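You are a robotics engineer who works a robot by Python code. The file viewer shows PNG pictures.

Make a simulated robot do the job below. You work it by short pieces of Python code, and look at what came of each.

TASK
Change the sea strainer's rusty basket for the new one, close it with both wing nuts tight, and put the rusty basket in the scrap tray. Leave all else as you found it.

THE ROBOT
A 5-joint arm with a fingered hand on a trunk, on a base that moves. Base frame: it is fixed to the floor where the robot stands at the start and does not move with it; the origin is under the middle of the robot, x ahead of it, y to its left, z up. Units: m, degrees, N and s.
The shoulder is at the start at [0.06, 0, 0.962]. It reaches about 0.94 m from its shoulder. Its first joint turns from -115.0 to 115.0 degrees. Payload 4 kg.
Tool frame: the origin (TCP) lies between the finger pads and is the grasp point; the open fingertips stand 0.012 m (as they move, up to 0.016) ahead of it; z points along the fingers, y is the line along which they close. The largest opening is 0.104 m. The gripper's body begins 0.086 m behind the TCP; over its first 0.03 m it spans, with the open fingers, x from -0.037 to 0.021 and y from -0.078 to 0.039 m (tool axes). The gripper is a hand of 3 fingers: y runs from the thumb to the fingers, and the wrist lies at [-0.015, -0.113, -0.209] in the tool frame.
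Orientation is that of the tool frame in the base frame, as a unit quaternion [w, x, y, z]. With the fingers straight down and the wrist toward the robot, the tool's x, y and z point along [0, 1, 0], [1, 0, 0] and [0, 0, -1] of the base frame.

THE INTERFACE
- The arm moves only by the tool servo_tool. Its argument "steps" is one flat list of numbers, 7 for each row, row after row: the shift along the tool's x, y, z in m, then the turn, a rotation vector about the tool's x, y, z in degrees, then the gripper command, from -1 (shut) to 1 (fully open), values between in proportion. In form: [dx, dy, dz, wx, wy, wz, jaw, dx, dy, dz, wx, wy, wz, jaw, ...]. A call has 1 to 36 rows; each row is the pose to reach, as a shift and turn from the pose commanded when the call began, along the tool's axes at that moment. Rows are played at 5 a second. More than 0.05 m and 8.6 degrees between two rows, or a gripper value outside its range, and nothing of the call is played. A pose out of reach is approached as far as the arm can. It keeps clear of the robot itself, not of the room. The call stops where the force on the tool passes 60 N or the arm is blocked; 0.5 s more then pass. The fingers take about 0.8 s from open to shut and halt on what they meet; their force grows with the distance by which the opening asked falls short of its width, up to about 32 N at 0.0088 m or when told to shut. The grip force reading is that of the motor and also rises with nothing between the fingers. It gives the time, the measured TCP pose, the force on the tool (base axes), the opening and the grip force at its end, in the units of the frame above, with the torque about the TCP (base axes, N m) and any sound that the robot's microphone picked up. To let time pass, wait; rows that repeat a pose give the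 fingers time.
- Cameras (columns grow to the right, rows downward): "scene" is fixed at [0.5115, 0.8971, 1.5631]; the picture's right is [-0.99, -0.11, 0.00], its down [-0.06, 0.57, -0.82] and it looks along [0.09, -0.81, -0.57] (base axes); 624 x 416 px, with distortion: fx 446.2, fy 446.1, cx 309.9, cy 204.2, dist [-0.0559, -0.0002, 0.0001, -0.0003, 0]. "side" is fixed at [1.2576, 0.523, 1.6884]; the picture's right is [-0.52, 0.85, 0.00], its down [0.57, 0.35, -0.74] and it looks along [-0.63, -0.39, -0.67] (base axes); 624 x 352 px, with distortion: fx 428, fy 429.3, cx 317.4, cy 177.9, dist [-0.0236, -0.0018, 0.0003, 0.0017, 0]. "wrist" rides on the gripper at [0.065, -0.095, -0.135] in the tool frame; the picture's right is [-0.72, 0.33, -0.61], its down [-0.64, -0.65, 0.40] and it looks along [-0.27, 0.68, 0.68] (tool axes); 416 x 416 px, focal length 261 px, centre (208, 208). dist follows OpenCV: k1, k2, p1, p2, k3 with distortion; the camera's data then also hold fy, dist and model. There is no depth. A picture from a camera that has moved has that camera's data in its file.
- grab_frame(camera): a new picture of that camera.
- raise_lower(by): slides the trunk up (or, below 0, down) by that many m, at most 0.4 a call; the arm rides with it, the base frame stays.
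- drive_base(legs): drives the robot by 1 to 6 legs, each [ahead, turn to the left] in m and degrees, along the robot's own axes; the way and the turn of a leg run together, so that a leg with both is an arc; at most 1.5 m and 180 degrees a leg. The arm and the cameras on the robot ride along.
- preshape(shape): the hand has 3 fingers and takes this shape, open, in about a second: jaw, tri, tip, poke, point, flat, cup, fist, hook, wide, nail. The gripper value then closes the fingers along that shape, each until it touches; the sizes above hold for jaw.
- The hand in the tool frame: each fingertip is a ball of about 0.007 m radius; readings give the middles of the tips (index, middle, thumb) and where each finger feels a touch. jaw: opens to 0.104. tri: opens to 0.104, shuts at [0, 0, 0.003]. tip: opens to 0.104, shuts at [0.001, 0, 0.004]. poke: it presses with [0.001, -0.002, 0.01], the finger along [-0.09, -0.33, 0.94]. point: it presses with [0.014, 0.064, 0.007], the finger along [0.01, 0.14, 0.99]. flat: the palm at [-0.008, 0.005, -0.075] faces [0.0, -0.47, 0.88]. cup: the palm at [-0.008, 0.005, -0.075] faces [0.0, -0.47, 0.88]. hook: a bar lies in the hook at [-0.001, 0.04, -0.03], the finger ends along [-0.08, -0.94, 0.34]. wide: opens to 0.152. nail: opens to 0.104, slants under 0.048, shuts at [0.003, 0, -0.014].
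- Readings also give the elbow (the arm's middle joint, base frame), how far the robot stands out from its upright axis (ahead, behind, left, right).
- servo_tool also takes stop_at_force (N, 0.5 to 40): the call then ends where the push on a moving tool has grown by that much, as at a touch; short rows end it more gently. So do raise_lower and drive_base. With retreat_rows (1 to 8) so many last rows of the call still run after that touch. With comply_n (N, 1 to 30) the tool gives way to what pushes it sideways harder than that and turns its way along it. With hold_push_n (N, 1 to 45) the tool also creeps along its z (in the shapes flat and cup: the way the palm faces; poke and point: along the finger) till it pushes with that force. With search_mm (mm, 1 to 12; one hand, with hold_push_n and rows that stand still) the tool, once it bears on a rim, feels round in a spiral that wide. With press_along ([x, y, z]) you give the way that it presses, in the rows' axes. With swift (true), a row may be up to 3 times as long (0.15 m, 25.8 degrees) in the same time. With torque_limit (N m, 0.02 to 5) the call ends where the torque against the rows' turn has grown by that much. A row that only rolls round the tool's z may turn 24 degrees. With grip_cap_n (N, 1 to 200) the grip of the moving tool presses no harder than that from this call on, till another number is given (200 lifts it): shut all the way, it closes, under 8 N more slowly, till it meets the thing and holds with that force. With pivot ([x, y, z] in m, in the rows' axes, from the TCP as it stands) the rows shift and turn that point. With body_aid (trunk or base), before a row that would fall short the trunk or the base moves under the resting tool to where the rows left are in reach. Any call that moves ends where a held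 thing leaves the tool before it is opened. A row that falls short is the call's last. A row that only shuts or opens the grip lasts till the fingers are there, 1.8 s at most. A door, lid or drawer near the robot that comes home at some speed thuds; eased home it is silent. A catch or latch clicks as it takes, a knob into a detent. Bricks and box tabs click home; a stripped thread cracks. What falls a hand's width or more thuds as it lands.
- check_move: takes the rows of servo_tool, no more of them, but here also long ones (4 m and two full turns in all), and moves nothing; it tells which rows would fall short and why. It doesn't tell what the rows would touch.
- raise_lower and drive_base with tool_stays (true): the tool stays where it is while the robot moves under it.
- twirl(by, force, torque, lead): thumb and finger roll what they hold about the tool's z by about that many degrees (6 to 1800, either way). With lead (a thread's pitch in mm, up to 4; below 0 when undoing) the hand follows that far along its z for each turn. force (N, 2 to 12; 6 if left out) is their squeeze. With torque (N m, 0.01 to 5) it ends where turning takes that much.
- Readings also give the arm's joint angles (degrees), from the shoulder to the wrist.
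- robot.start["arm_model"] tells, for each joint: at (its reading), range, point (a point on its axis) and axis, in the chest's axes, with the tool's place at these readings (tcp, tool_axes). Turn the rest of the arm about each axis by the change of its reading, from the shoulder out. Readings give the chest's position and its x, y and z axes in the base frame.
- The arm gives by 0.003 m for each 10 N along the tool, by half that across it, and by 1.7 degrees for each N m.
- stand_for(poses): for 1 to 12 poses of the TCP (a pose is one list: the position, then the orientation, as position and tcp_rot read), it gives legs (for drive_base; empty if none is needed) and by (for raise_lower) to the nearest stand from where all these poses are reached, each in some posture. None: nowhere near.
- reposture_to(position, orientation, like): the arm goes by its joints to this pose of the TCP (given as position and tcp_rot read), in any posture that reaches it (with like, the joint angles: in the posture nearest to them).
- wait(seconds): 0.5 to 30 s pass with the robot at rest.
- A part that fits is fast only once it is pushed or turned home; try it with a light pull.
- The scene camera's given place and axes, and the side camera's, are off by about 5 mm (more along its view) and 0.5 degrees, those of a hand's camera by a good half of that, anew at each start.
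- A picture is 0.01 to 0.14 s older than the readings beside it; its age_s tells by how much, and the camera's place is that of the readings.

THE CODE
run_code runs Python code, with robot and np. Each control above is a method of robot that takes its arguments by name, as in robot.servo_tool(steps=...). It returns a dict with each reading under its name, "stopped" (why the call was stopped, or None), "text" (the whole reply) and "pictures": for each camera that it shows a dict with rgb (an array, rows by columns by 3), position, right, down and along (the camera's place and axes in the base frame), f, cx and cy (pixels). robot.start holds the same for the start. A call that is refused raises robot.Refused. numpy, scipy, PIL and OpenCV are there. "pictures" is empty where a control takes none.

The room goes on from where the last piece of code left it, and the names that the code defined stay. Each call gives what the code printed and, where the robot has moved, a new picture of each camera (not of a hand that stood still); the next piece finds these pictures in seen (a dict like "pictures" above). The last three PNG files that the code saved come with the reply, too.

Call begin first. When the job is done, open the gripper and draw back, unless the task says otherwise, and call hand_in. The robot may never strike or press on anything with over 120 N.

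Request:
begin()

```text
The code runs in /workdir/runs/start0.
clock: 0.0
position: [0.5876, -0.3321, 1.2028]
tcp_rot: [-0.001, 0.883, 0.469, 0.003]
ft_force: [0.1, 0.2, 0.0]
torque: [0.0, -0.01, -0.02]
grip_width: 0.1037
gripper_force: 0.1
shape: jaw
fingertips: [[0.0058, 0.0574, 0.0027], [-0.0109, 0.0591, 0.0043], [0.0, -0.0586, 0.0016]]
joint angles: [33.6, 28.9, 0.0, 38.5, 0.0, 75.6, 0.6]
elbow: [0.2227, -0.1097, 1.2458]
trunk travel left (down, up): [-0.475, 0.515]
robot x, y, heading: [-0.0012, 0.0004, -0.3]
stands out: [0.651, 0.286, 0.326, 0.391]
chest position: [-0.0, 0.0014, 0.9621]
chest axes: [[1.0, 0.0, 0.0], [0.0, 1.0, 0.0], [0.0, 0.0, 1.0]]
at 0 s; pictures: scene, wrist, side
```

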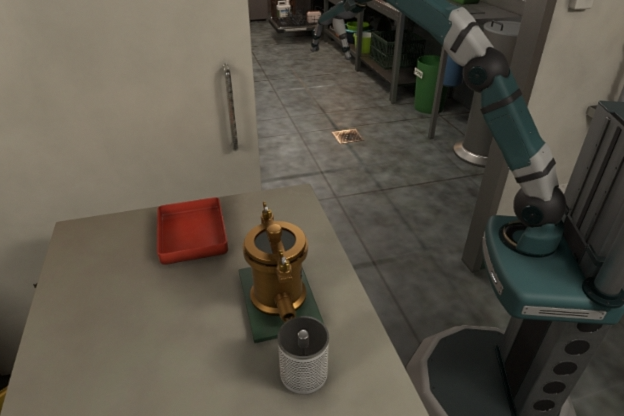

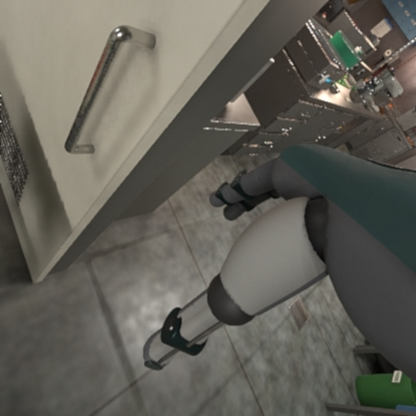

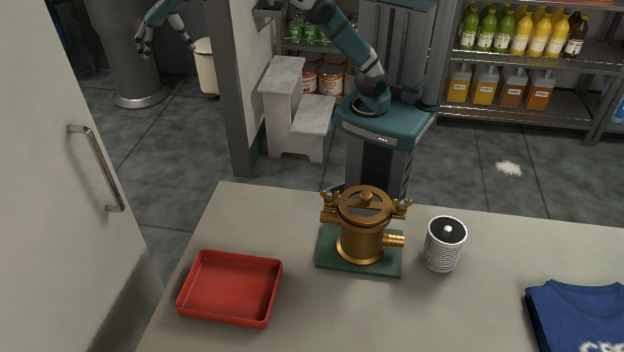

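```python
import numpy as np, cv2
from PIL import Image
s=robot.start
for k,v in s.items():
    if k not in('pictures',): print(k,v)
for c,p in s['pictures'].items():
    print(c,{k:v for k,v in p.items() if k!='rgb'})
def crop(p,box,sc,name):
    im=Image.fromarray(p['rgb'] if isinstance(p,dict) else p).crop(box)
    im=im.resize((int(im.width*sc),int(im.height*sc)),Image.LANCZOS); im.save(name)
crop(s['pictures']['scene'],(220,190,350,400),5,'a.png')
crop(s['pictures']['side'],(300,170,480,290),6,'b.png')
```

```text
stopped None
text clock: 0.0
position: [0.5876, -0.3321, 1.2028]
tcp_rot: [-0.001, 0.883, 0.469, 0.003]
ft_force: [0.1, 0.2, 0.0]
torque: [0.0, -0.01, -0.02]
grip_width: 0.1037
gripper_force: 0.1
shape: jaw
fingertips: [[0.0058, 0.0574, 0.0027], [-0.0109, 0.0591, 0.0043], [0.0, -0.0586, 0.0016]]
joint angles: [33.6, 28.9, 0.0, 38.5, 0.0, 75.6, 0.6]
elbow: [0.2227, -0.1097, 1.2458]
trunk travel left (down, up): [-0.475, 0.515]
robot x, y, heading: [-0.0012, 0.0004, -0.3]
stands out: [0.651, 0.286, 0.326, 0.391]
chest position: [-0.0, 0.0014, 0.9621]
chest axes: [[1.0, 0.0, 0.0], [0.0, 1.0, 0.0], [0.0, 0.0, 1.0]]
clock 0.0
position [0.5876, -0.3321, 1.2028]
tcp_rot [-0.001, 0.883, 0.469, 0.003]
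ft_force [0.1, 0.2, 0.0]
torque [0.0, -0.01, -0.02]
grip_width 0.1037
gripper_force 0.1
shape jaw
fingertips [[0.0058, 0.0574, 0.0027], [-0.0109, 0.0591, 0.0043], [0.0, -0.0586, 0.0016]]
joint angles [33.6, 28.9, 0.0, 38.5, 0.0, 75.6, 0.6]
elbow [0.2227, -0.1097, 1.2458]
trunk travel left (down, up) [-0.475, 0.515]
robot x, y, heading [-0.0012, 0.0004, -0.3]
stands out [0.651, 0.286, 0.326, 0.391]
chest position [-0.0, 0.0014, 0.9621]
chest axes [[1.0, 0.0, 0.0], [0.0, 1.0, 0.0], [0.0, 0.0, 1.0]]
arm_model {'at': [33.6, 28.92, 0.0, 38.45, 0.0, 75.63, 0.63], 'range': [[-112.0, 112.0], [-18.0, 155.0], [0.0, 0.0], [2.0, 147.0], [0.0, 0.0], [-115.0, 115.0], [-172.0, 172.0]], 'point': [[0.06, 0.0, -0.0999], [0.06, 0.0, 0.0001], [0.101, -0.0272, 0.0892], [0.2239, -0.1089, 0.2791], [0.2992, -0.1589, 0.3572], [0.4846, -0.2821, 0.45], [0.5196, -0.3054, 0.3941]], 'axis': [[0.0, 0.0, -1.0], [0.5534, 0.8329, 0.0], [0.0, 0.0, 0.0], [0.5534, 0.8329, 0.0], [0.0, 0.0, 0.0], [0.5534, 0.8329, 0.0], [0.5013, -0.333, -0.7986]], 'slides': [False, False, False, False, False, False, False], 'tcp': [0.5878, -0.332, 0.2409], 'tool_axes': [[0.5607, 0.828, 0.0067], [0.828, -0.5607, 0.0], [0.0037, 0.0055, -1.0]]}
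scene {'position': array([0.5115, 0.8971, 1.5631]), 'right': array([-0.9936, -0.1125,  0.    ]), 'down': array([-0.0645,  0.5697, -0.8193]), 'along': array([ 0.0922, -0.8141, -0.5734]), 'f': 446.2, 'cx': 309.9, 'cy': 204.2, 'fy': 446.1, 'dist': array([-0.0559, -0.0002,  0.0001, -0.0003,  0.    ]), 'model': 'radial', 'age_s': 0.044}
wrist {'position': array([ 0.5452, -0.2262,  1.3387]), 'right': array([-0.135 , -0.7811,  0.6096]), 'down': array([-0.8987, -0.1624, -0.4073]), 'along': array([ 0.4172, -0.6029, -0.6801]), 'f': 260.6, 'cx': 208.0, 'cy': 208.0, 'age_s': 0.024}
side {'position': array([1.2576, 0.523 , 1.6884]), 'right': array([-0.5237,  0.8519,  0.    ]), 'down': array([ 0.571 ,  0.351 , -0.7422]), 'along': array([-0.6322, -0.3887, -0.6702]), 'f': 428.0, 'cx': 317.4, 'cy': 177.9, 'fy': 429.3, 'dist': array([-0.0236, -0.0018,  0.0003,  0.0017,  0.    ]), 'model': 'radial', 'age_s': 0.04}
at 0 s; pictures: a.png, b.png
```

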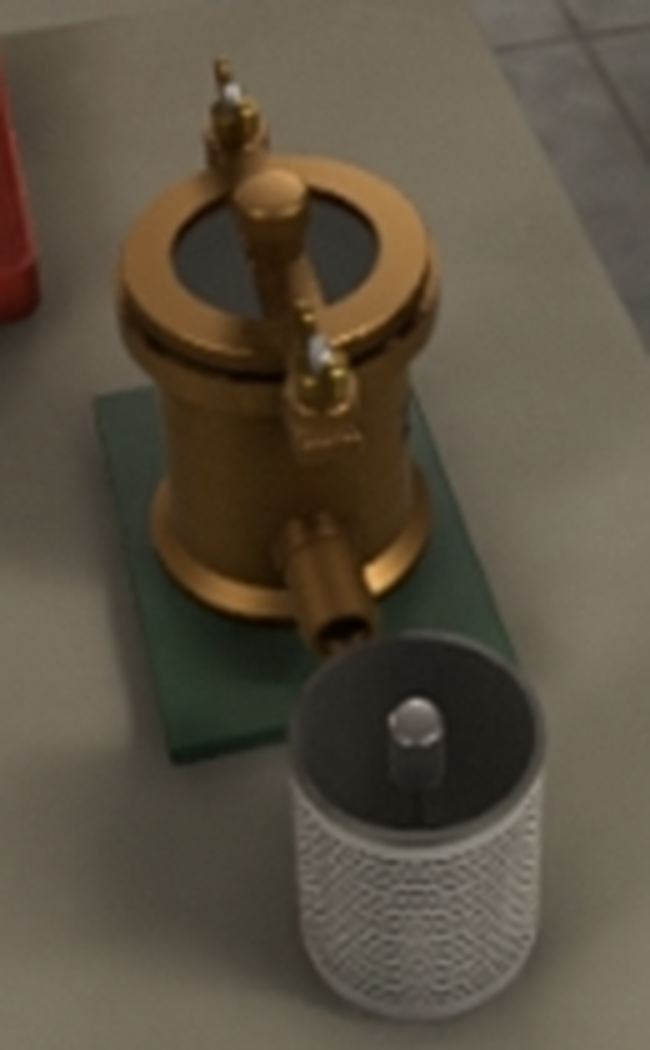

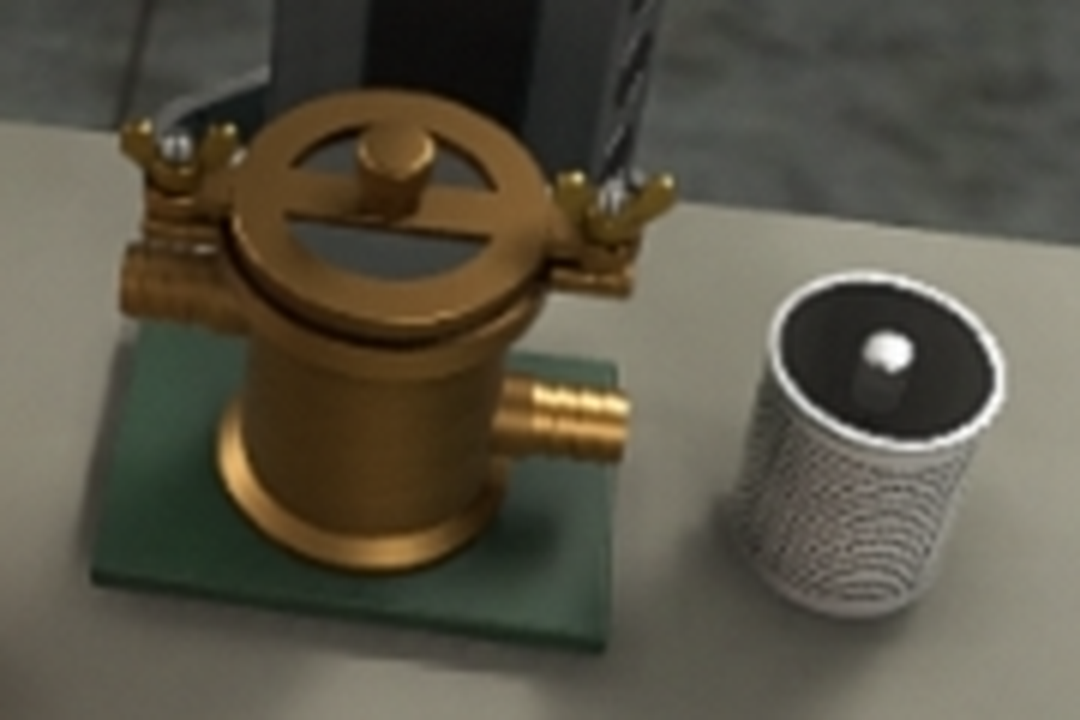

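```python
from scipy.spatial.transform import Rotation as Rot
def ray(p,u,v):
    K=np.array([[p['f'],0,p['cx']],[0,p.get('fy',p['f']),p['cy']],[0,0,1.]])
    d=p.get('dist',np.zeros(5))
    x,y=cv2.undistortPoints(np.array([[[u,v]]],float),K,np.array(d,float))[0,0]
    r=np.array(p['right'])*x+np.array(p['down'])*y+np.array(p['along'])
    return np.array(p['position'],float),r/np.linalg.norm(r)
def proj(p,X):
    X=np.atleast_2d(X)-p['position']
    Xc=np.stack([X@p['right'],X@p['down'],X@p['along']],1)
    K=np.array([[p['f'],0,p['cx']],[0,p.get('fy',p['f']),p['cy']],[0,0,1.]])
    return cv2.projectPoints(Xc,np.zeros(3),np.zeros(3),K,np.array(p.get('dist',np.zeros(5)),float))[0][:,0]
def tri(*obs):
    A=np.zeros((3,3));b=np.zeros(3);rs=[ray(*o) for o in obs]
    for o,d in rs:
        M=np.eye(3)-np.outer(d,d);A+=M;b+=M@o
    X=np.linalg.solve(A,b)
    return X.round(4),[round(float(np.linalg.norm(np.cross(X-o,d))),4) for o,d in rs]
def onz(p,u,v,z):
    o,d=ray(p,u,v);return (o+d*(z-o[2])/d[2]).round(4)
S0=s['pictures']['scene'];D0=s['pictures']['side']
a=lambda x,y:(S0,220+x/5-.5,190+y/5-.5)
b=lambda x,y:(D0,300+x/6-.5,170+y/6-.5)
print('knob',tri(a(272,190),b(396,150)))
print('boltR(-y)',tri(a(230,92),b(177,145)))
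print('boltL(+y)',tri(a(320,348),b(616,195)))
print('newknob',tri(a(416,718),b(888,350)))
print('plate c1',tri(a(97,400),b(92,572)))
print('plate c2',tri(a(170,752),b(606,640)))
print('hose',tri(a(345,632),b(628,428)))
print('table corner',tri((S0,311,184),(D0,220,181)))
print('tray',tri((S0,160,254),(D0,265,322)),tri((S0,157,206),(D0,177,306)),tri((S0,219,198),(D0,200,250)),tri((S0,227,246),(D0,283,260)))
crop(S0,(0,0,624,416),2,'a.png');crop(D0,(0,0,624,352),2,'b.png')
```

```text
knob (array([0.6508, 0.2679, 1.0586]), [0.0038, 0.0038])
boltR(-y) (array([0.6809, 0.1964, 1.0496]), [0.0037, 0.0037])
boltL(+y) (array([0.6217, 0.3401, 1.0492]), [0.0037, 0.0037])
newknob (array([0.5771, 0.4375, 0.9817]), [0.0035, 0.0035])
plate c1 (array([0.7496, 0.2019, 0.8814]), [0.004, 0.004])
plate c2 (array([0.6767, 0.3836, 0.8823]), [0.0029, 0.0029])
hose (array([0.6141, 0.3588, 0.9271]), [0.0042, 0.0042])
table corner (array([ 0.6333, -0.1898,  0.8647]), [0.0043, 0.0043])
tray (array([0.9318, 0.1957, 0.9002]), [0.0062, 0.0062]) (array([1.0041, 0.0265, 0.9095]), [0.0037, 0.0037]) (array([ 0.8634, -0.0446,  0.8956]), [0.0048, 0.0048]) (array([0.789 , 0.1423, 0.8981]), [0.0012, 0.0012])
at 0 s; pictures: a.png, b.png
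```

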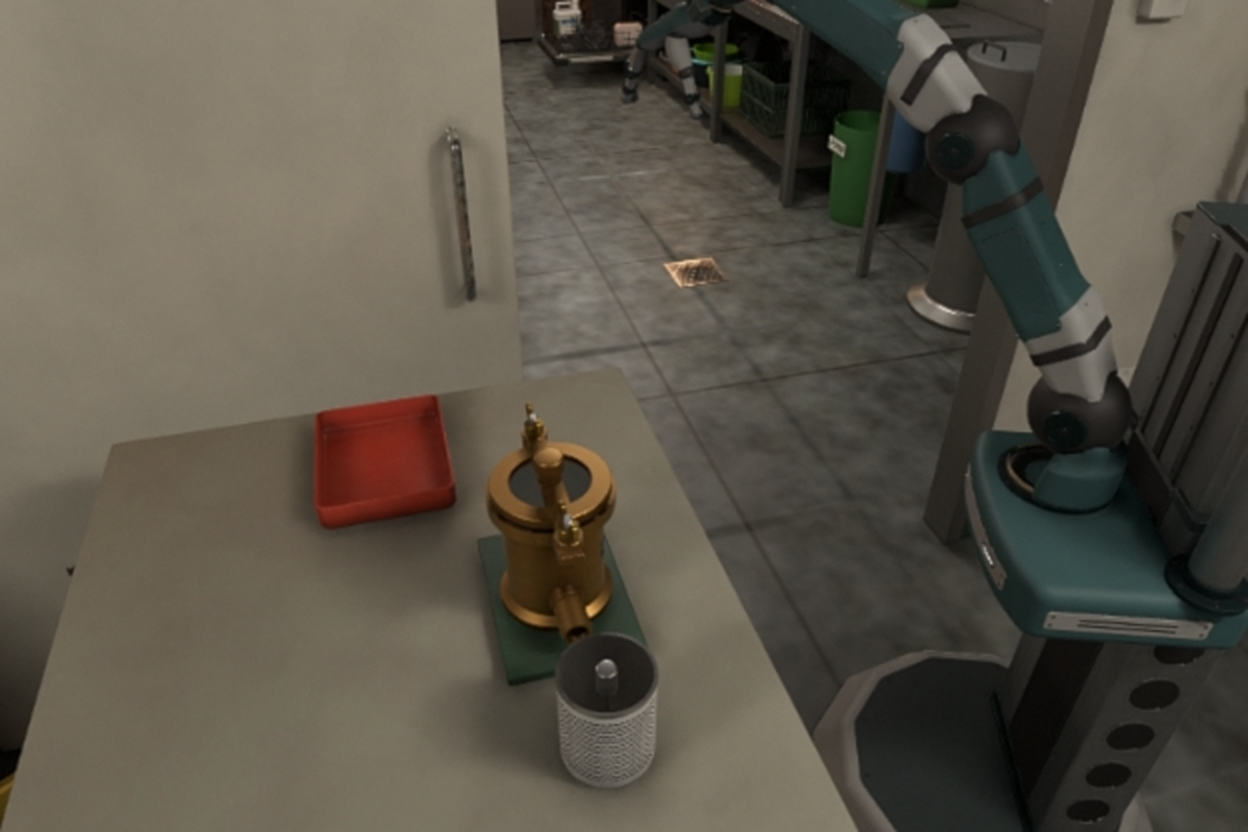

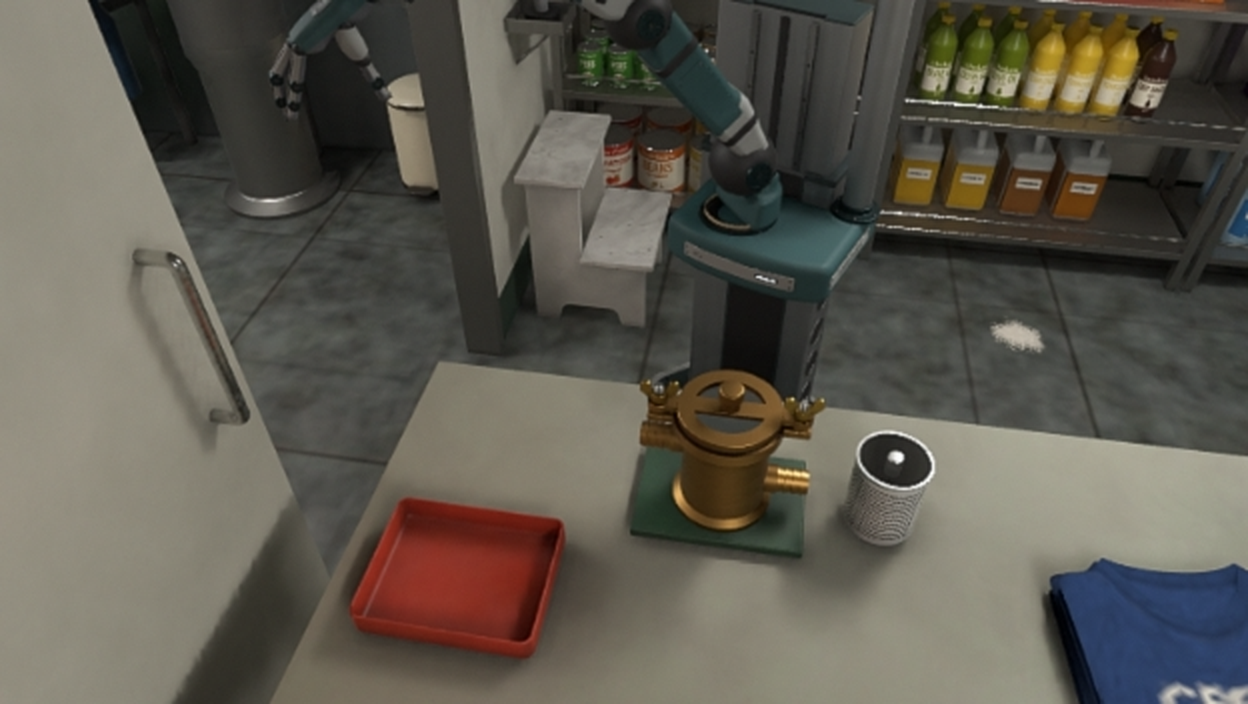

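```python
print('door handle',tri((S0,226,67),(D0,86,129)),tri((S0,236,148),(D0,122,207)))
R0=np.array([[0,1,0],[1,0,0],[0,0,-1.]]).T
AX=np.array([0,0.6018,0.7986]);AX/=np.linalg.norm(AX)
WT=np.array([-0.0151,-0.1134,-0.2092])
last=robot.start
def qR(q): return Rot.from_quat([q[1],q[2],q[3],q[0]]).as_matrix()
def Rq(R):
    x,y,z,w=Rot.from_matrix(R).as_quat();return [w,x,y,z]
def Rz(d): return Rot.from_euler('z',d,degrees=True).as_matrix()
def Ry(d): return Rot.from_euler('y',d,degrees=True).as_matrix()
def shoulder():
    return np.array(last['chest position'])+0.06*np.array(last['chest axes'][0])
def oriFor(p,pitch,roll):
    Rl=Ry(pitch)@R0@Rot.from_rotvec(AX*np.radians(roll)).as_matrix()
    w=Rl@WT; d=np.array(p)[:2]-shoulder()[:2]
    psi=np.arctan2(d[1],d[0])+np.arcsin(w[1]/np.linalg.norm(d))
    return Rz(np.degrees(psi))@Rl
def cur():
    return np.array(last['position']),qR(last['tcp_rot'])
def pr_of(p,R):
    W=p+R@WT;d=W[:2]-shoulder()[:2];psi=np.degrees(np.arctan2(d[1],d[0]))
    Rl=Rz(-psi)@R;a=Rl@AX
    pitch=np.degrees(np.arctan2(AX[1],AX[2])-np.arctan2(a[0],-a[2]))
    rv=Rot.from_matrix((Ry(pitch)@R0).T@Rl).as_rotvec()
    return pitch,np.degrees(rv@AX)
def show(r):
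    print({k:r.get(k) for k in('clock','position','ft_force','torque','grip_width','gripper_force','joint angles','stopped')})
    for l in r['text'].split('\n'):
        if not l.split(':')[0] in('clock','position','tcp_rot','ft_force','torque','grip_width','gripper_force','shape','joint angles','elbow','trunk travel left (down, up)','robot x, y, heading','stands out','chest position','chest axes'): print('   ',l)
JAW=1.0
def rows_for(poses,jaws,base=None):
    p0,Rc=base if base is not None else cur();st=[]
    for (p,R),j in zip(poses,jaws):
        st+=list(Rc.T@(np.array(p)-p0))+list(np.degrees(Rot.from_matrix(Rc.T@R).as_rotvec()))+[j]
    return [float(x) for x in st]
def path(p,pitch=None,roll=None,step=0.03,astep=6):
    p0,Rc=cur();pi0,ro0=pr_of(p0,Rc);p=np.array(p,float)
    pitch=pi0 if pitch is None else pitch; roll=ro0 if roll is None else roll
    n=max(1,int(np.ceil(max(np.linalg.norm(p-p0)/step,(abs(pitch-pi0)+abs(roll-ro0))/astep))))
    while True:
        ps=[]
        for i in range(1,n+1):
            t=i/n;q=p0+(p-p0)*t;ps.append((q,oriFor(q,pi0+(pitch-pi0)*t,ro0+(roll-ro0)*t)))
        Rs=[Rc]+[x[1] for x in ps]
        if max(Rot.from_matrix(Rs[i].T@Rs[i+1]).magnitude() for i in range(n))<np.radians(8):return ps
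        n+=1
def play(ps,jaw=None,quiet=False,**kw):
    global last,JAW
    if jaw is not None: JAW=jaw
    for i in range(0,len(ps),36):
        c=ps[i:i+36]
        last=robot.servo_tool(steps=rows_for(c,[JAW]*len(c)),**kw)
        if last['stopped']:break
    if not quiet or last['stopped']: show(last)
    return last
def go(p,pitch=None,roll=None,jaw=None,step=0.03,astep=6,quiet=False,**kw):
    return play(path(p,pitch,roll,step,astep),jaw,quiet,**kw)
print(pr_of(*cur()))
ps=path([0.58,0.22,1.2],0,0)
print(len(ps));print(robot.check_move(steps=rows_for(ps,[1]*len(ps)))['text'])
```

```text
door handle (array([ 0.8825, -0.2892,  1.1652]), [0.007, 0.007]) (array([ 0.8772, -0.2928,  0.9152]), [0.0031, 0.0031])
(np.float64(-0.06142077673757807), np.float64(0.456480853892855))
19
every row is in reach
fingertips at the last pose, as now bent (base frame): [[0.633, 0.247, 1.198], [0.64, 0.231, 1.196], [0.526, 0.199, 1.199]]
at 0 s; pictures: scene, wrist, side
```

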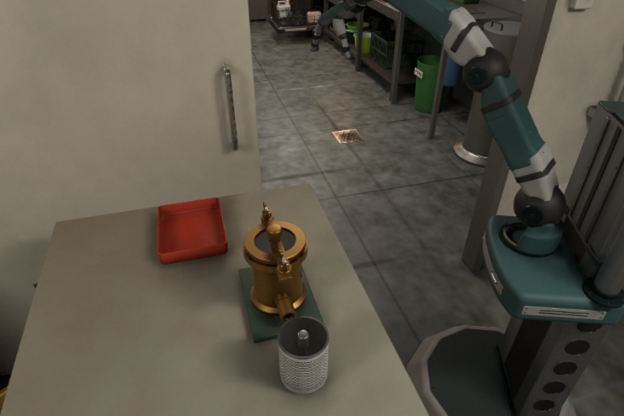

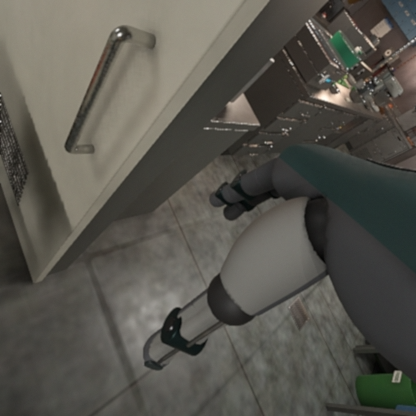

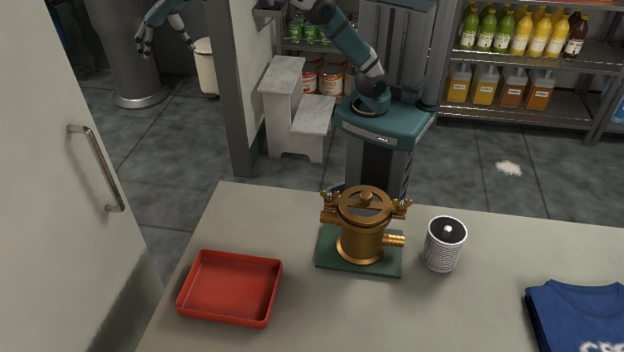

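```python
r=go([0.56,0.18,1.17],0,0)
print(pr_of(*cur()))
```

```text
{'clock': 4.2, 'position': [0.561, 0.1788, 1.1697], 'ft_force': [0.3, -1.2, 0.7], 'torque': [-0.02, -0.01, -0.03], 'grip_width': 0.1037, 'gripper_force': 0.0, 'joint angles': [-18.0, 5.9, 0.0, 76.6, 0.0, 60.6, -0.1], 'stopped': None}
    fingertips: [[0.0058, 0.0574, 0.0027], [-0.0109, 0.0591, 0.0043], [0.0, -0.0586, 0.0016]]
    joints allow a turn about the tool's z of: [0.0, 0.0]
(np.float64(0.09295390427017224), np.float64(-0.3069629119251383))
at 4 s; pictures: scene, wrist, side
```

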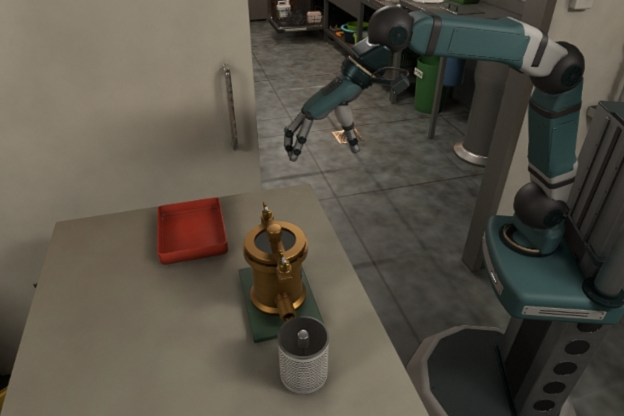

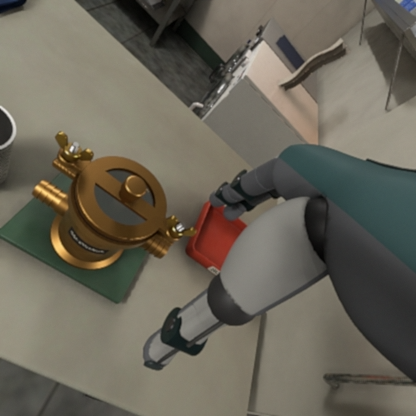

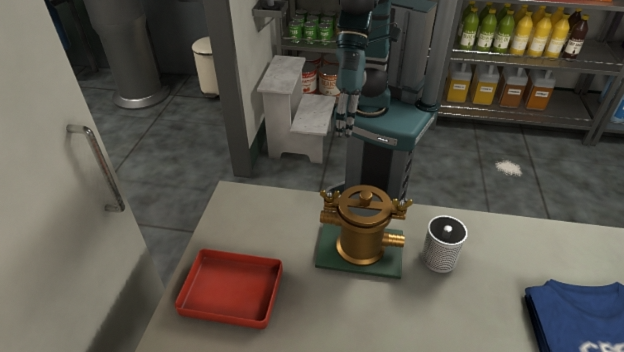

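```python
V={}
V[1]=seen['wrist']
crop(V[1],(20,110,220,290),5,'a.png')
r=go([0.575,0.14,1.10],-10,0)
V[2]=robot.grab_frame(camera='wrist')['pictures']['wrist']
crop(V[2],(0,40,260,300),4,'b.png')
```

```text
{'clock': 5.3, 'position': [0.5735, 0.1405, 1.1024], 'ft_force': [0.2, -0.3, -0.1], 'torque': [0.01, -0.01, 0.01], 'grip_width': 0.1038, 'gripper_force': 0.1, 'joint angles': [-13.7, -1.6, 0.0, 100.0, 0.0, 34.4, 0.4], 'stopped': None}
    fingertips: [[0.0058, 0.0574, 0.0027], [-0.0109, 0.0591, 0.0043], [0.0, -0.0586, 0.0016]]
    joints allow a turn about the tool's z of: [0.0, 0.0]
at 5 s; pictures: scene, wrist, side, a.png, b.png
```

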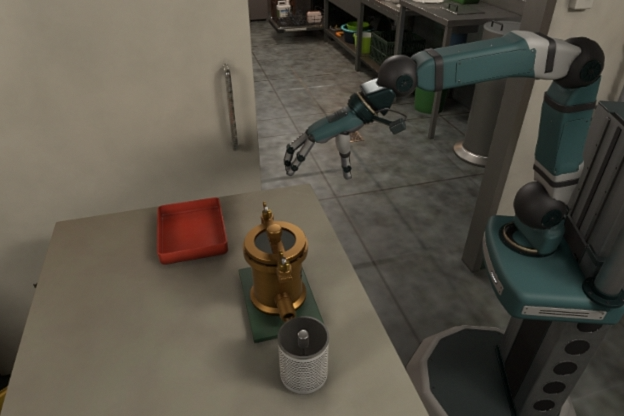

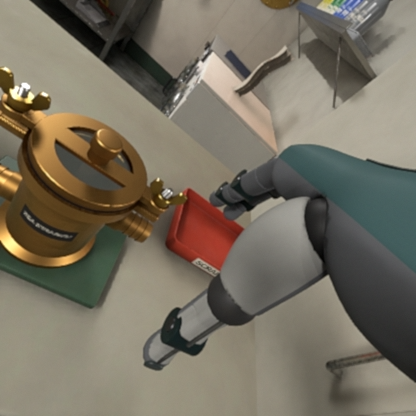

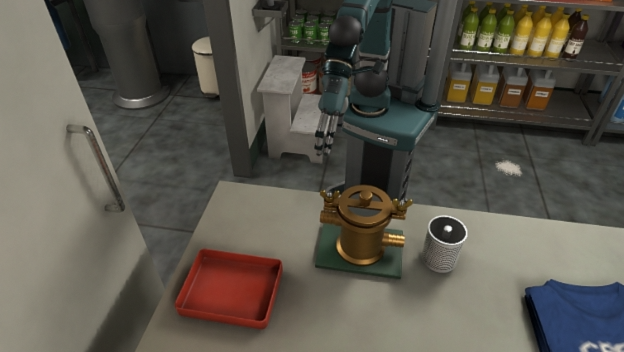

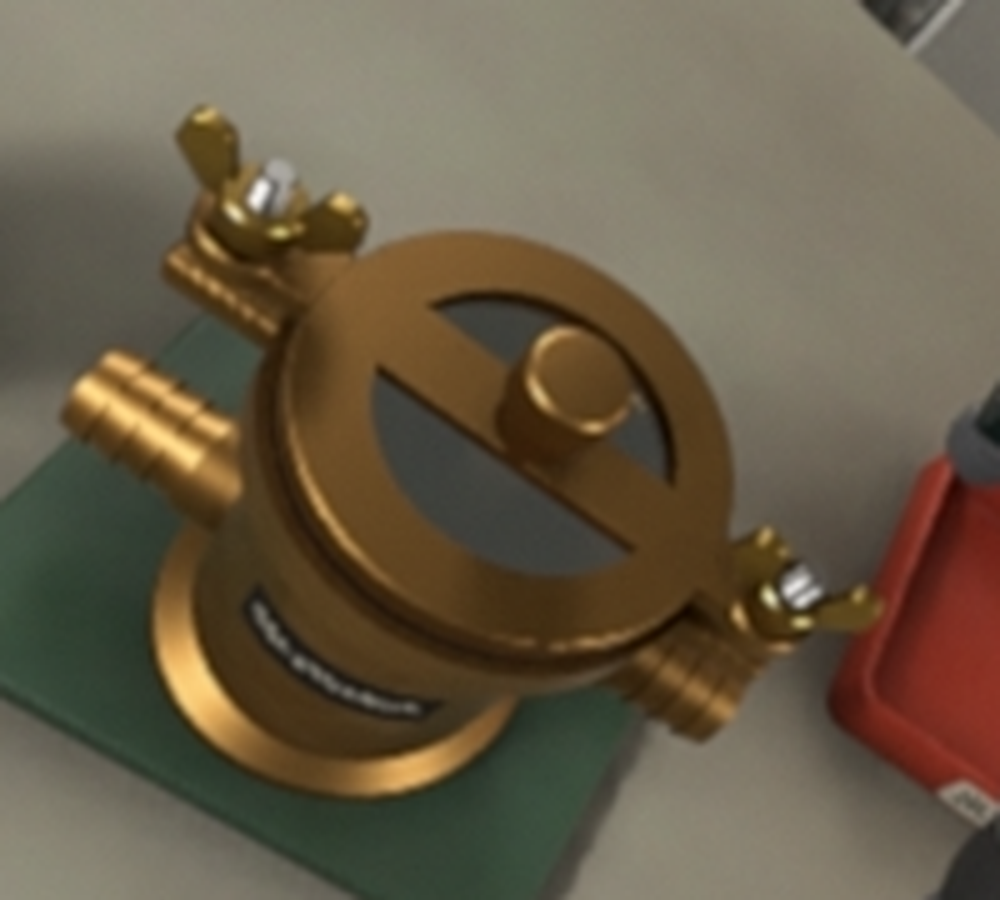

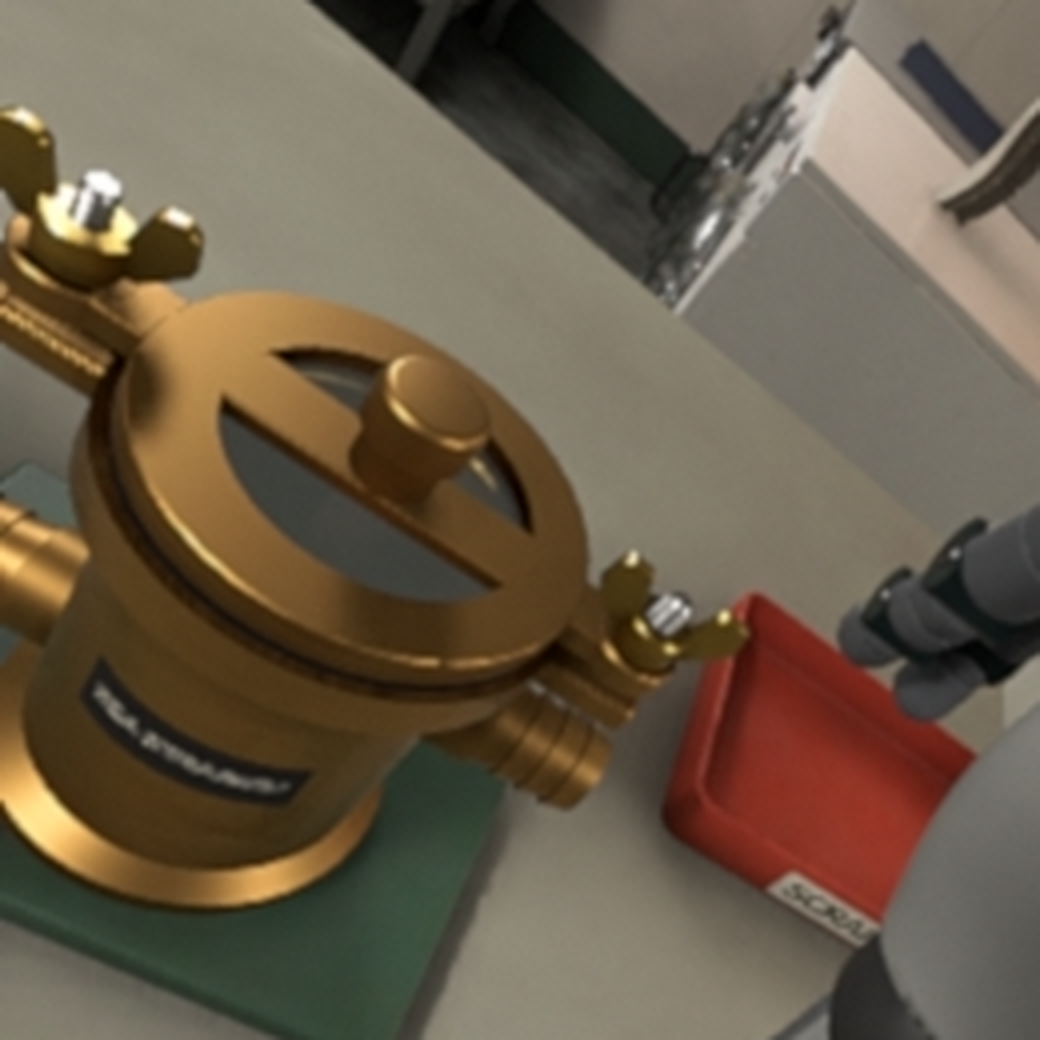

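```python
from PIL import ImageDraw
def virt(p,X,half=0.05,n=700,up=(0,0,1)):
    X=np.array(X,float);o=np.array(p['position']);al=X-o;dist=np.linalg.norm(al);al/=dist
    ri=np.cross(al,up);ri/=np.linalg.norm(ri);dn=np.cross(al,ri);f=n/2/half*dist
    u,v=np.meshgrid(np.arange(n),np.arange(n))
    D=al+((u.ravel()-n/2)/f)[:,None]*ri+((v.ravel()-n/2)/f)[:,None]*dn
    x=D@p['right']/(D@p['along']);y=D@p['down']/(D@p['along'])
    k=p.get('dist',np.zeros(5));r2=x*x+y*y;g=1+k[0]*r2+k[1]*r2*r2
    xd=x*g+2*k[2]*x*y+k[3]*(r2+2*x*x);yd=y*g+k[2]*(r2+2*y*y)+2*k[3]*x*y
    mx=(xd*p['f']+p['cx']-OFF).reshape(n,n).astype('f4');my=(yd*p.get('fy',p['f'])+p['cy']-OFF).reshape(n,n).astype('f4')
    return dict(rgb=cv2.remap(p['rgb'],mx,my,cv2.INTER_CUBIC),position=o,right=ri,down=dn,along=al,f=f,cx=n/2,cy=n/2)
OFF=0.5
def grid(v,stepv=100):
    im=Image.fromarray(v['rgb']);d=ImageDraw.Draw(im)
    for t in range(0,im.width,stepv):
        d.line([(t,0),(t,8)],fill='yellow');d.text((t+2,8),str(t),fill='yellow');d.line([(0,t),(8,t)],fill='yellow');d.text((10,t),str(t),fill='yellow')
    return im
def save(vs,name):
    ims=[grid(v) if isinstance(v,dict) else v for v in vs]
    W=Image.new('RGB',(sum(i.width for i in ims),max(i.height for i in ims)));x=0
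    for i in ims: W.paste(i,(x,0));x+=i.width
    W.save(name)
def grab(c='wrist'): return robot.grab_frame(camera=c)['pictures'][c]
BL=np.array([0.6217,0.3401,1.0492]);BR=np.array([0.6809,0.1964,1.0496]);KN=np.array([0.6508,0.2679,1.0586])
r=go([0.60,0.10,1.10],-25,0)
r=go([0.63,0.085,1.02],-35,0)
V[3]=grab()
save([virt(V[3],BR-[0,0,.02],0.05),virt(V[3],BL-[0,0,.02],0.05)],'a.png')
```

```text
{'clock': 6.4, 'position': [0.6023, 0.1008, 1.0976], 'ft_force': [-0.3, -0.5, 0.0], 'torque': [0.0, 0.02, 0.0], 'grip_width': 0.1038, 'gripper_force': 0.0, 'joint angles': [-8.9, -4.7, 0.0, 111.0, 0.0, 11.9, 0.1], 'stopped': None}
    fingertips: [[0.0058, 0.0574, 0.0027], [-0.0109, 0.0591, 0.0043], [0.0, -0.0586, 0.0016]]
    joints allow a turn about the tool's z of: [0.0, 0.0]
{'clock': 7.6, 'position': [0.6293, 0.0839, 1.02], 'ft_force': [-0.3, -0.4, 0.5], 'torque': [0.02, 0.02, 0.0], 'grip_width': 0.1038, 'gripper_force': 0.0, 'joint angles': [-6.8, 2.2, 0.0, 122.8, 0.0, -16.9, -0.1], 'stopped': None}
    fingertips: [[0.0058, 0.0574, 0.0027], [-0.0109, 0.0591, 0.0043], [0.0, -0.0586, 0.0016]]
    joints allow a turn about the tool's z of: [0.0, 0.0]
at 8 s; pictures: scene, wrist, side, a.png
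```

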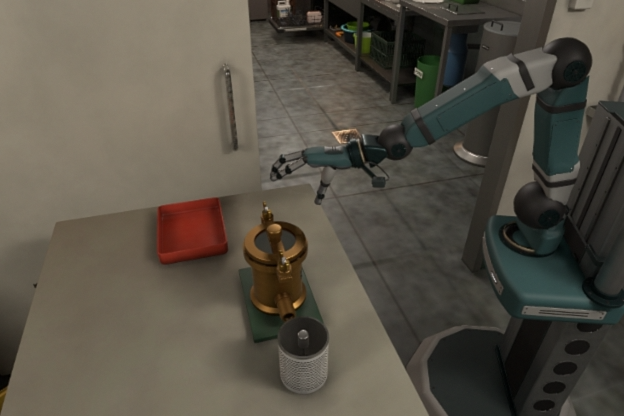

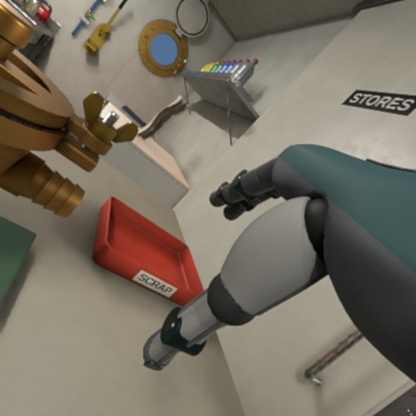

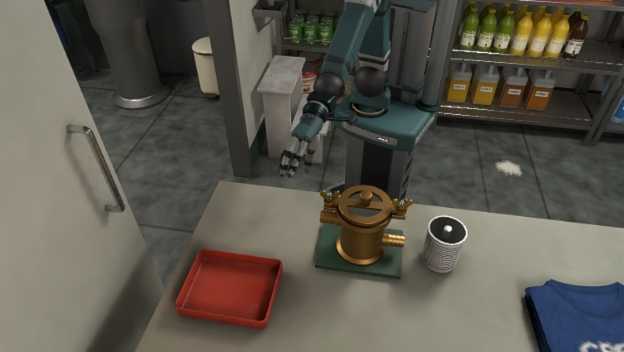

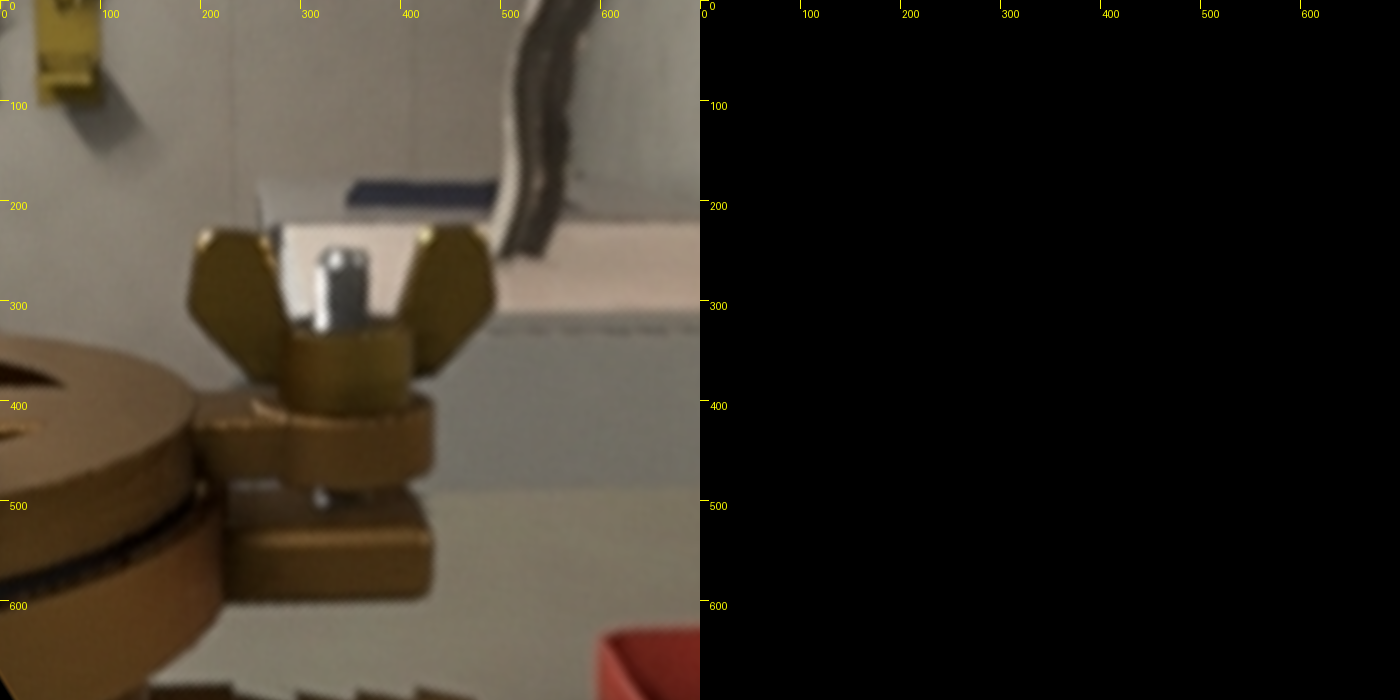

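```python
CAMT=np.array([0.065,-0.095,-0.135])
def tcp_for_view(X,pitch,roll,dist=0.18,px=(120,150)):
    ri=np.array([-0.72,0.33,-0.61]);dn=np.array([-0.64,-0.65,0.40]);al=np.array([-0.27,0.68,0.68])
    d=al+ri*(px[0]-208)/261+dn*(px[1]-208)/261;d/=np.linalg.norm(d)
    t=CAMT+d*dist;p=np.array(X,float)
    for i in range(8):
        R=oriFor(p,pitch,roll);p=np.array(X)-R@t
    return p
TP={}
def snap(k):
    r=robot.grab_frame(camera='wrist');V[k]=r['pictures']['wrist'];TP[k]=(np.array(r['position']),qR(r['tcp_rot']))
    return V[k]
go([0.60,0.09,1.17],0,0,quiet=True)
for pit,rol in[(37,0),(37,60),(37,-60),(37,120),(37,-120),(20,0)]:
    p=tcp_for_view(KN,pit,rol,0.29);ps=path(p,pit,rol)
    print(pit,rol,p.round(3),robot.check_move(steps=rows_for(ps[-1:],[1]))['text'])
```

```text
37 0 [0.646 0.168 1.181] would fall short: row 1 (row 1: the arm is stretched; short by 0.046 m and 19.0 degrees; the last pose is in reach with the trunk moved by 0.2 m; with body_aid the robot looks for a place from which the rows are in reach)
fingertips at the last pose, as now bent (base frame): [[0.689, 0.185, 1.142], [0.693, 0.169, 1.141], [0.6, 0.157, 1.214]]
37 60 [0.565 0.215 1.181] would fall short: row 1 (row 1: the arm can't take that pose from this posture; short by 0.125 m and 58.0 degrees; the last pose is in reach with the trunk moved by 0.15 m; with body_aid the robot looks for a place from which the rows are in reach)
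fingertips at the last pose, as now bent (base frame): [[0.604, 0.191, 1.142], [0.593, 0.178, 1.141], [0.53, 0.248, 1.213]]
37 -60 [0.74  0.222 1.181] would fall short: row 1 (row 1: the arm is stretched; short by 0.128 m and 54.0 degrees; no clear posture reaches the last pose from here; it does with the base 0.2 m ahead and 0.0 to the left and the trunk moved by 0.15; with body_aid the robot looks for a place from which the rows are in reach)
fingertips at the last pose, as now bent (base frame): [[0.743, 0.267, 1.142], [0.76, 0.264, 1.141], [0.732, 0.176, 1.214]]
37 120 [0.555 0.3   1.181] would fall short: row 1 (row 1: the arm can't take that pose from this posture; short by 0.215 m and 103.0 degrees; the last pose is in reach with the trunk moved by 0.15 m; with body_aid the robot looks for a place from which the rows are in reach)
fingertips at the last pose, as now bent (base frame): [[0.562, 0.256, 1.141], [0.545, 0.256, 1.14], [0.558, 0.35, 1.212]]
37 -120 [0.725 0.336 1.181] would fall short: row 1 (row 1: the arm can't take that pose from this posture; short by 0.248 m and 132.0 degrees; no clear posture reaches the last pose from here; it does with the base 0.2 m ahead and 0.0 to the left and the trunk moved by 0.3; with body_aid the robot looks for a place from which the rows are in reach)
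fingertips at the last pose, as now bent (base frame): [[0.685, 0.354, 1.141], [0.693, 0.369, 1.139], [0.768, 0.313, 1.213]]
20 0 [0.613 0.159 1.167] every row is in reach
fingertips at the last pose, as now bent (base frame): [[0.664, 0.179, 1.143], [0.669, 0.163, 1.142], [0.559, 0.146, 1.184]]
at 9 s; pictures: scene, wrist, side
```

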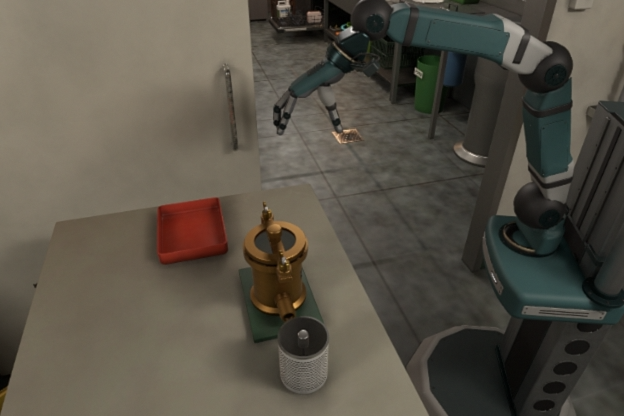

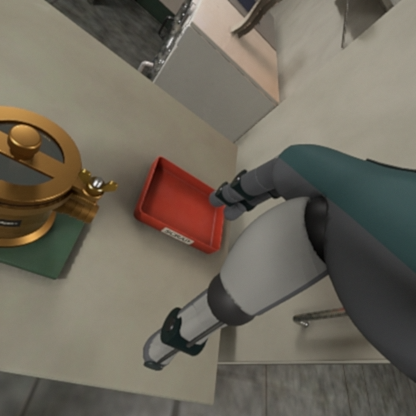

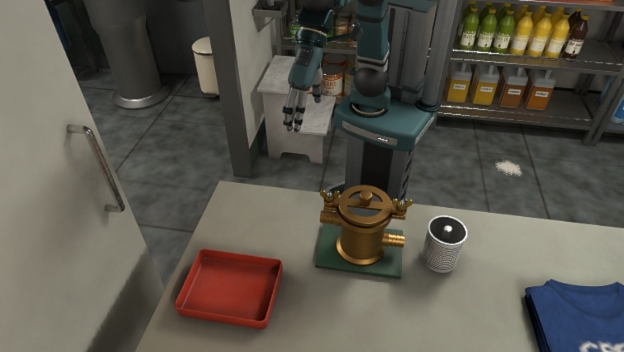

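```python
last=robot.raise_lower(by=0.24);show(last)
last=robot.drive_base(legs=[[0,22.4],[0.09,0]]);print(last['text'])
```

```text
{'clock': 12.8, 'position': [0.5986, 0.0904, 1.41], 'ft_force': [-0.3, 0.3, 0.7], 'torque': [0.0, -0.02, 0.03], 'grip_width': 0.1038, 'gripper_force': 0.1, 'joint angles': [-7.9, 8.5, 0.0, 72.7, 0.0, 61.7, 0.7], 'stopped': None}
    fingertips: [[0.0058, 0.0574, 0.0027], [-0.0109, 0.0591, 0.0043], [0.0, -0.0586, 0.0016]]
clock: 15.3
position: [0.6007, 0.3467, 1.4117]
tcp_rot: [-0.002, 0.499, 0.867, 0.001]
ft_force: [0.3, 0.3, -1.0]
torque: [-0.04, 0.04, 0.02]
grip_width: 0.1038
gripper_force: 0.1
shape: jaw
fingertips: [[0.0058, 0.0574, 0.0027], [-0.0109, 0.0591, 0.0043], [0.0, -0.0586, 0.0016]]
joint angles: [-7.9, 8.6, 0.0, 72.5, 0.0, 61.9, 0.3]
elbow: [0.2087, 0.1034, 1.5284]
trunk travel left (down, up): [-0.712, 0.278]
robot x, y, heading: [0.0811, 0.0351, 22.8]
stands out: [0.678, 0.286, 0.326, 0.326]
chest position: [0.0823, 0.0351, 1.1995]
chest axes: [[0.9233, 0.3841, -0.0011], [-0.3841, 0.9233, -0.0001], [0.001, 0.0005, 1.0]]
at 15 s; pictures: scene, wrist, side
```

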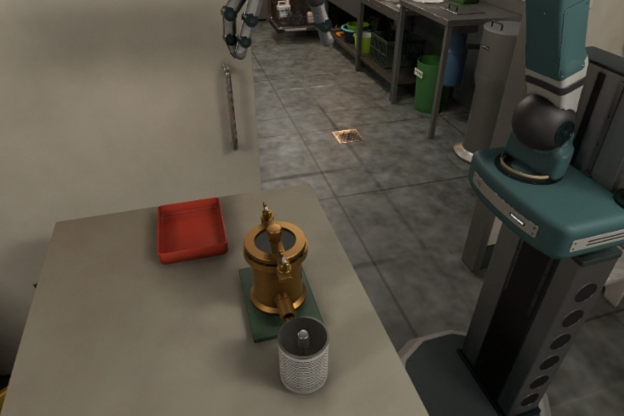

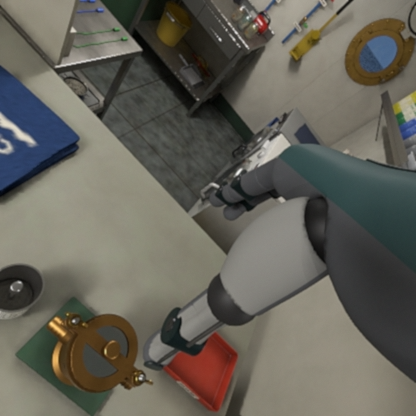

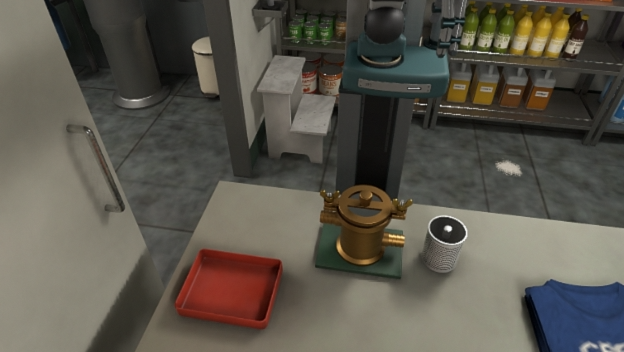

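```python
def chk(ps):
    t=robot.check_move(steps=rows_for(ps[:36],[JAW]*len(ps[:36])))['text'];return t.split('\n')[0]
def safego(p,pit,rol,**kw):
    ps=path(p,pit,rol);t=chk(ps)
    if 'every row' not in t: print('SKIP',t);return False
    go(p,pit,rol,quiet=True,**kw);return True
k=10
for pit,rol in[(0,0),(37,0),(37,60),(37,120),(37,0),(37,-60),(37,-120),(20,0)]:
    p=tcp_for_view(KN,pit,rol,0.28)
    if safego(p,pit,rol):
        last=robot.wait(seconds=0.5);snap(k);print(k,p.round(3),last['position'],last['joint angles']);k+=1
save([virt(V[i],KN-[0,0,.015],0.11,700,up=(0.92,0.38,0)) for i in(11,12)],'a.png')
save([virt(V[i],KN-[0,0,.015],0.11,700,up=(0.92,0.38,0)) for i in(13,15)],'b.png')
save([virt(V[i],KN-[0,0,.015],0.11,700,up=(0.92,0.38,0)) for i in(16,10)],'c.png')
```

```text
Traceback (most recent call last):
  File "code9", line 12, in <module>
    last=robot.wait(seconds=0.5);snap(k);print(k,p.round(3),last['position'],last['joint angles']);k+=1
                                 ~~~~^^^
  File "code7", line 12, in snap
    r=robot.grab_frame(camera='wrist');V[k]=r['pictures']['wrist'];TP[k]=(np.array(r['position']),qR(r['tcp_rot']))
                                                                                   ~^^^^^^^^^^^^
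KeyError: 'position'
at 19 s; pictures: scene, wrist, side
```

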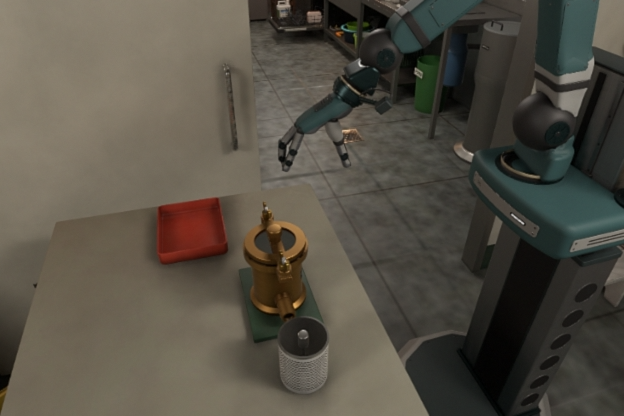

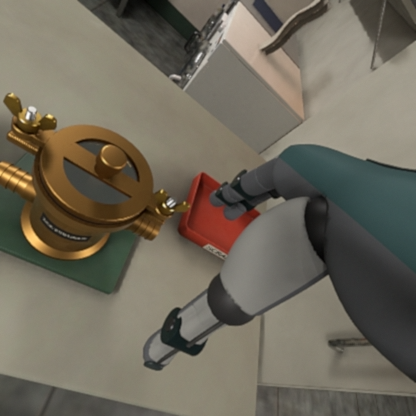

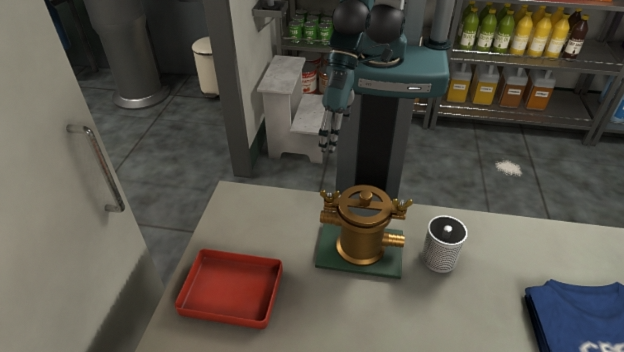

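```python
def snap(k):
    V[k]=grab();TP[k]=cur();return V[k]
k=10
for pit,rol in[(0,0),(37,0),(37,60),(37,120),(37,0),(37,-60),(37,-120),(20,0)]:
    p=tcp_for_view(KN,pit,rol,0.28)
    if safego(p,pit,rol):
        last=robot.wait(seconds=0.5);snap(k);print(k,p.round(3),last['position'],last['joint angles'],last['chest position'])
    k+=1
UP=(0.92,0.38,0)
for nm,ks in(('a',(11,12)),('b',(13,15)),('c',(16,10))):
    save([virt(V[i],KN-[0,0,.015],0.11,700,up=UP) for i in ks if i in V],nm+'.png')
```

```text
10 [0.58  0.158 1.131] [0.5793, 0.1567, 1.1305] [11.8, 1.0, 0.0, 128.6, 0.0, 13.5, -0.1] [0.0802, 0.0339, 1.1993]
11 [0.64  0.169 1.171] [0.6394, 0.1694, 1.1726] [11.7, 29.7, 0.0, 77.0, 0.0, 73.4, 0.1] [0.0801, 0.0338, 1.1993]
12 [0.564 0.22  1.171] [0.5656, 0.2188, 1.1706] [6.6, 14.6, 0.0, 99.7, 0.0, 65.5, 60.4] [0.0804, 0.0339, 1.1993]
13 [0.557 0.301 1.171] [0.5571, 0.3023, 1.1699] [-4.9, 13.7, 0.0, 101.0, 0.0, 65.1, 120.1] [0.0802, 0.0338, 1.1993]
14 [0.64  0.169 1.171] [0.6406, 0.1686, 1.1722] [11.7, 30.1, 0.0, 76.7, 0.0, 73.5, -0.1] [0.0803, 0.0339, 1.1993]
15 [0.737 0.219 1.171] [0.7367, 0.2195, 1.1723] [5.3, 54.4, 0.0, 35.0, 0.0, 90.6, -60.1] [0.0803, 0.0339, 1.1993]
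16 [0.725 0.334 1.171] [0.7247, 0.3347, 1.1694] [-6.1, 51.6, 0.0, 40.5, 0.0, 87.9, -119.8] [0.0803, 0.034, 1.1993]
17 [0.609 0.163 1.158] [0.6111, 0.1625, 1.1581] [11.8, 13.5, 0.0, 103.2, 0.0, 46.1, -0.4] [0.0803, 0.0339, 1.1993]
at 45 s; pictures: scene, wrist, side, a.png, b.png, c.png
```

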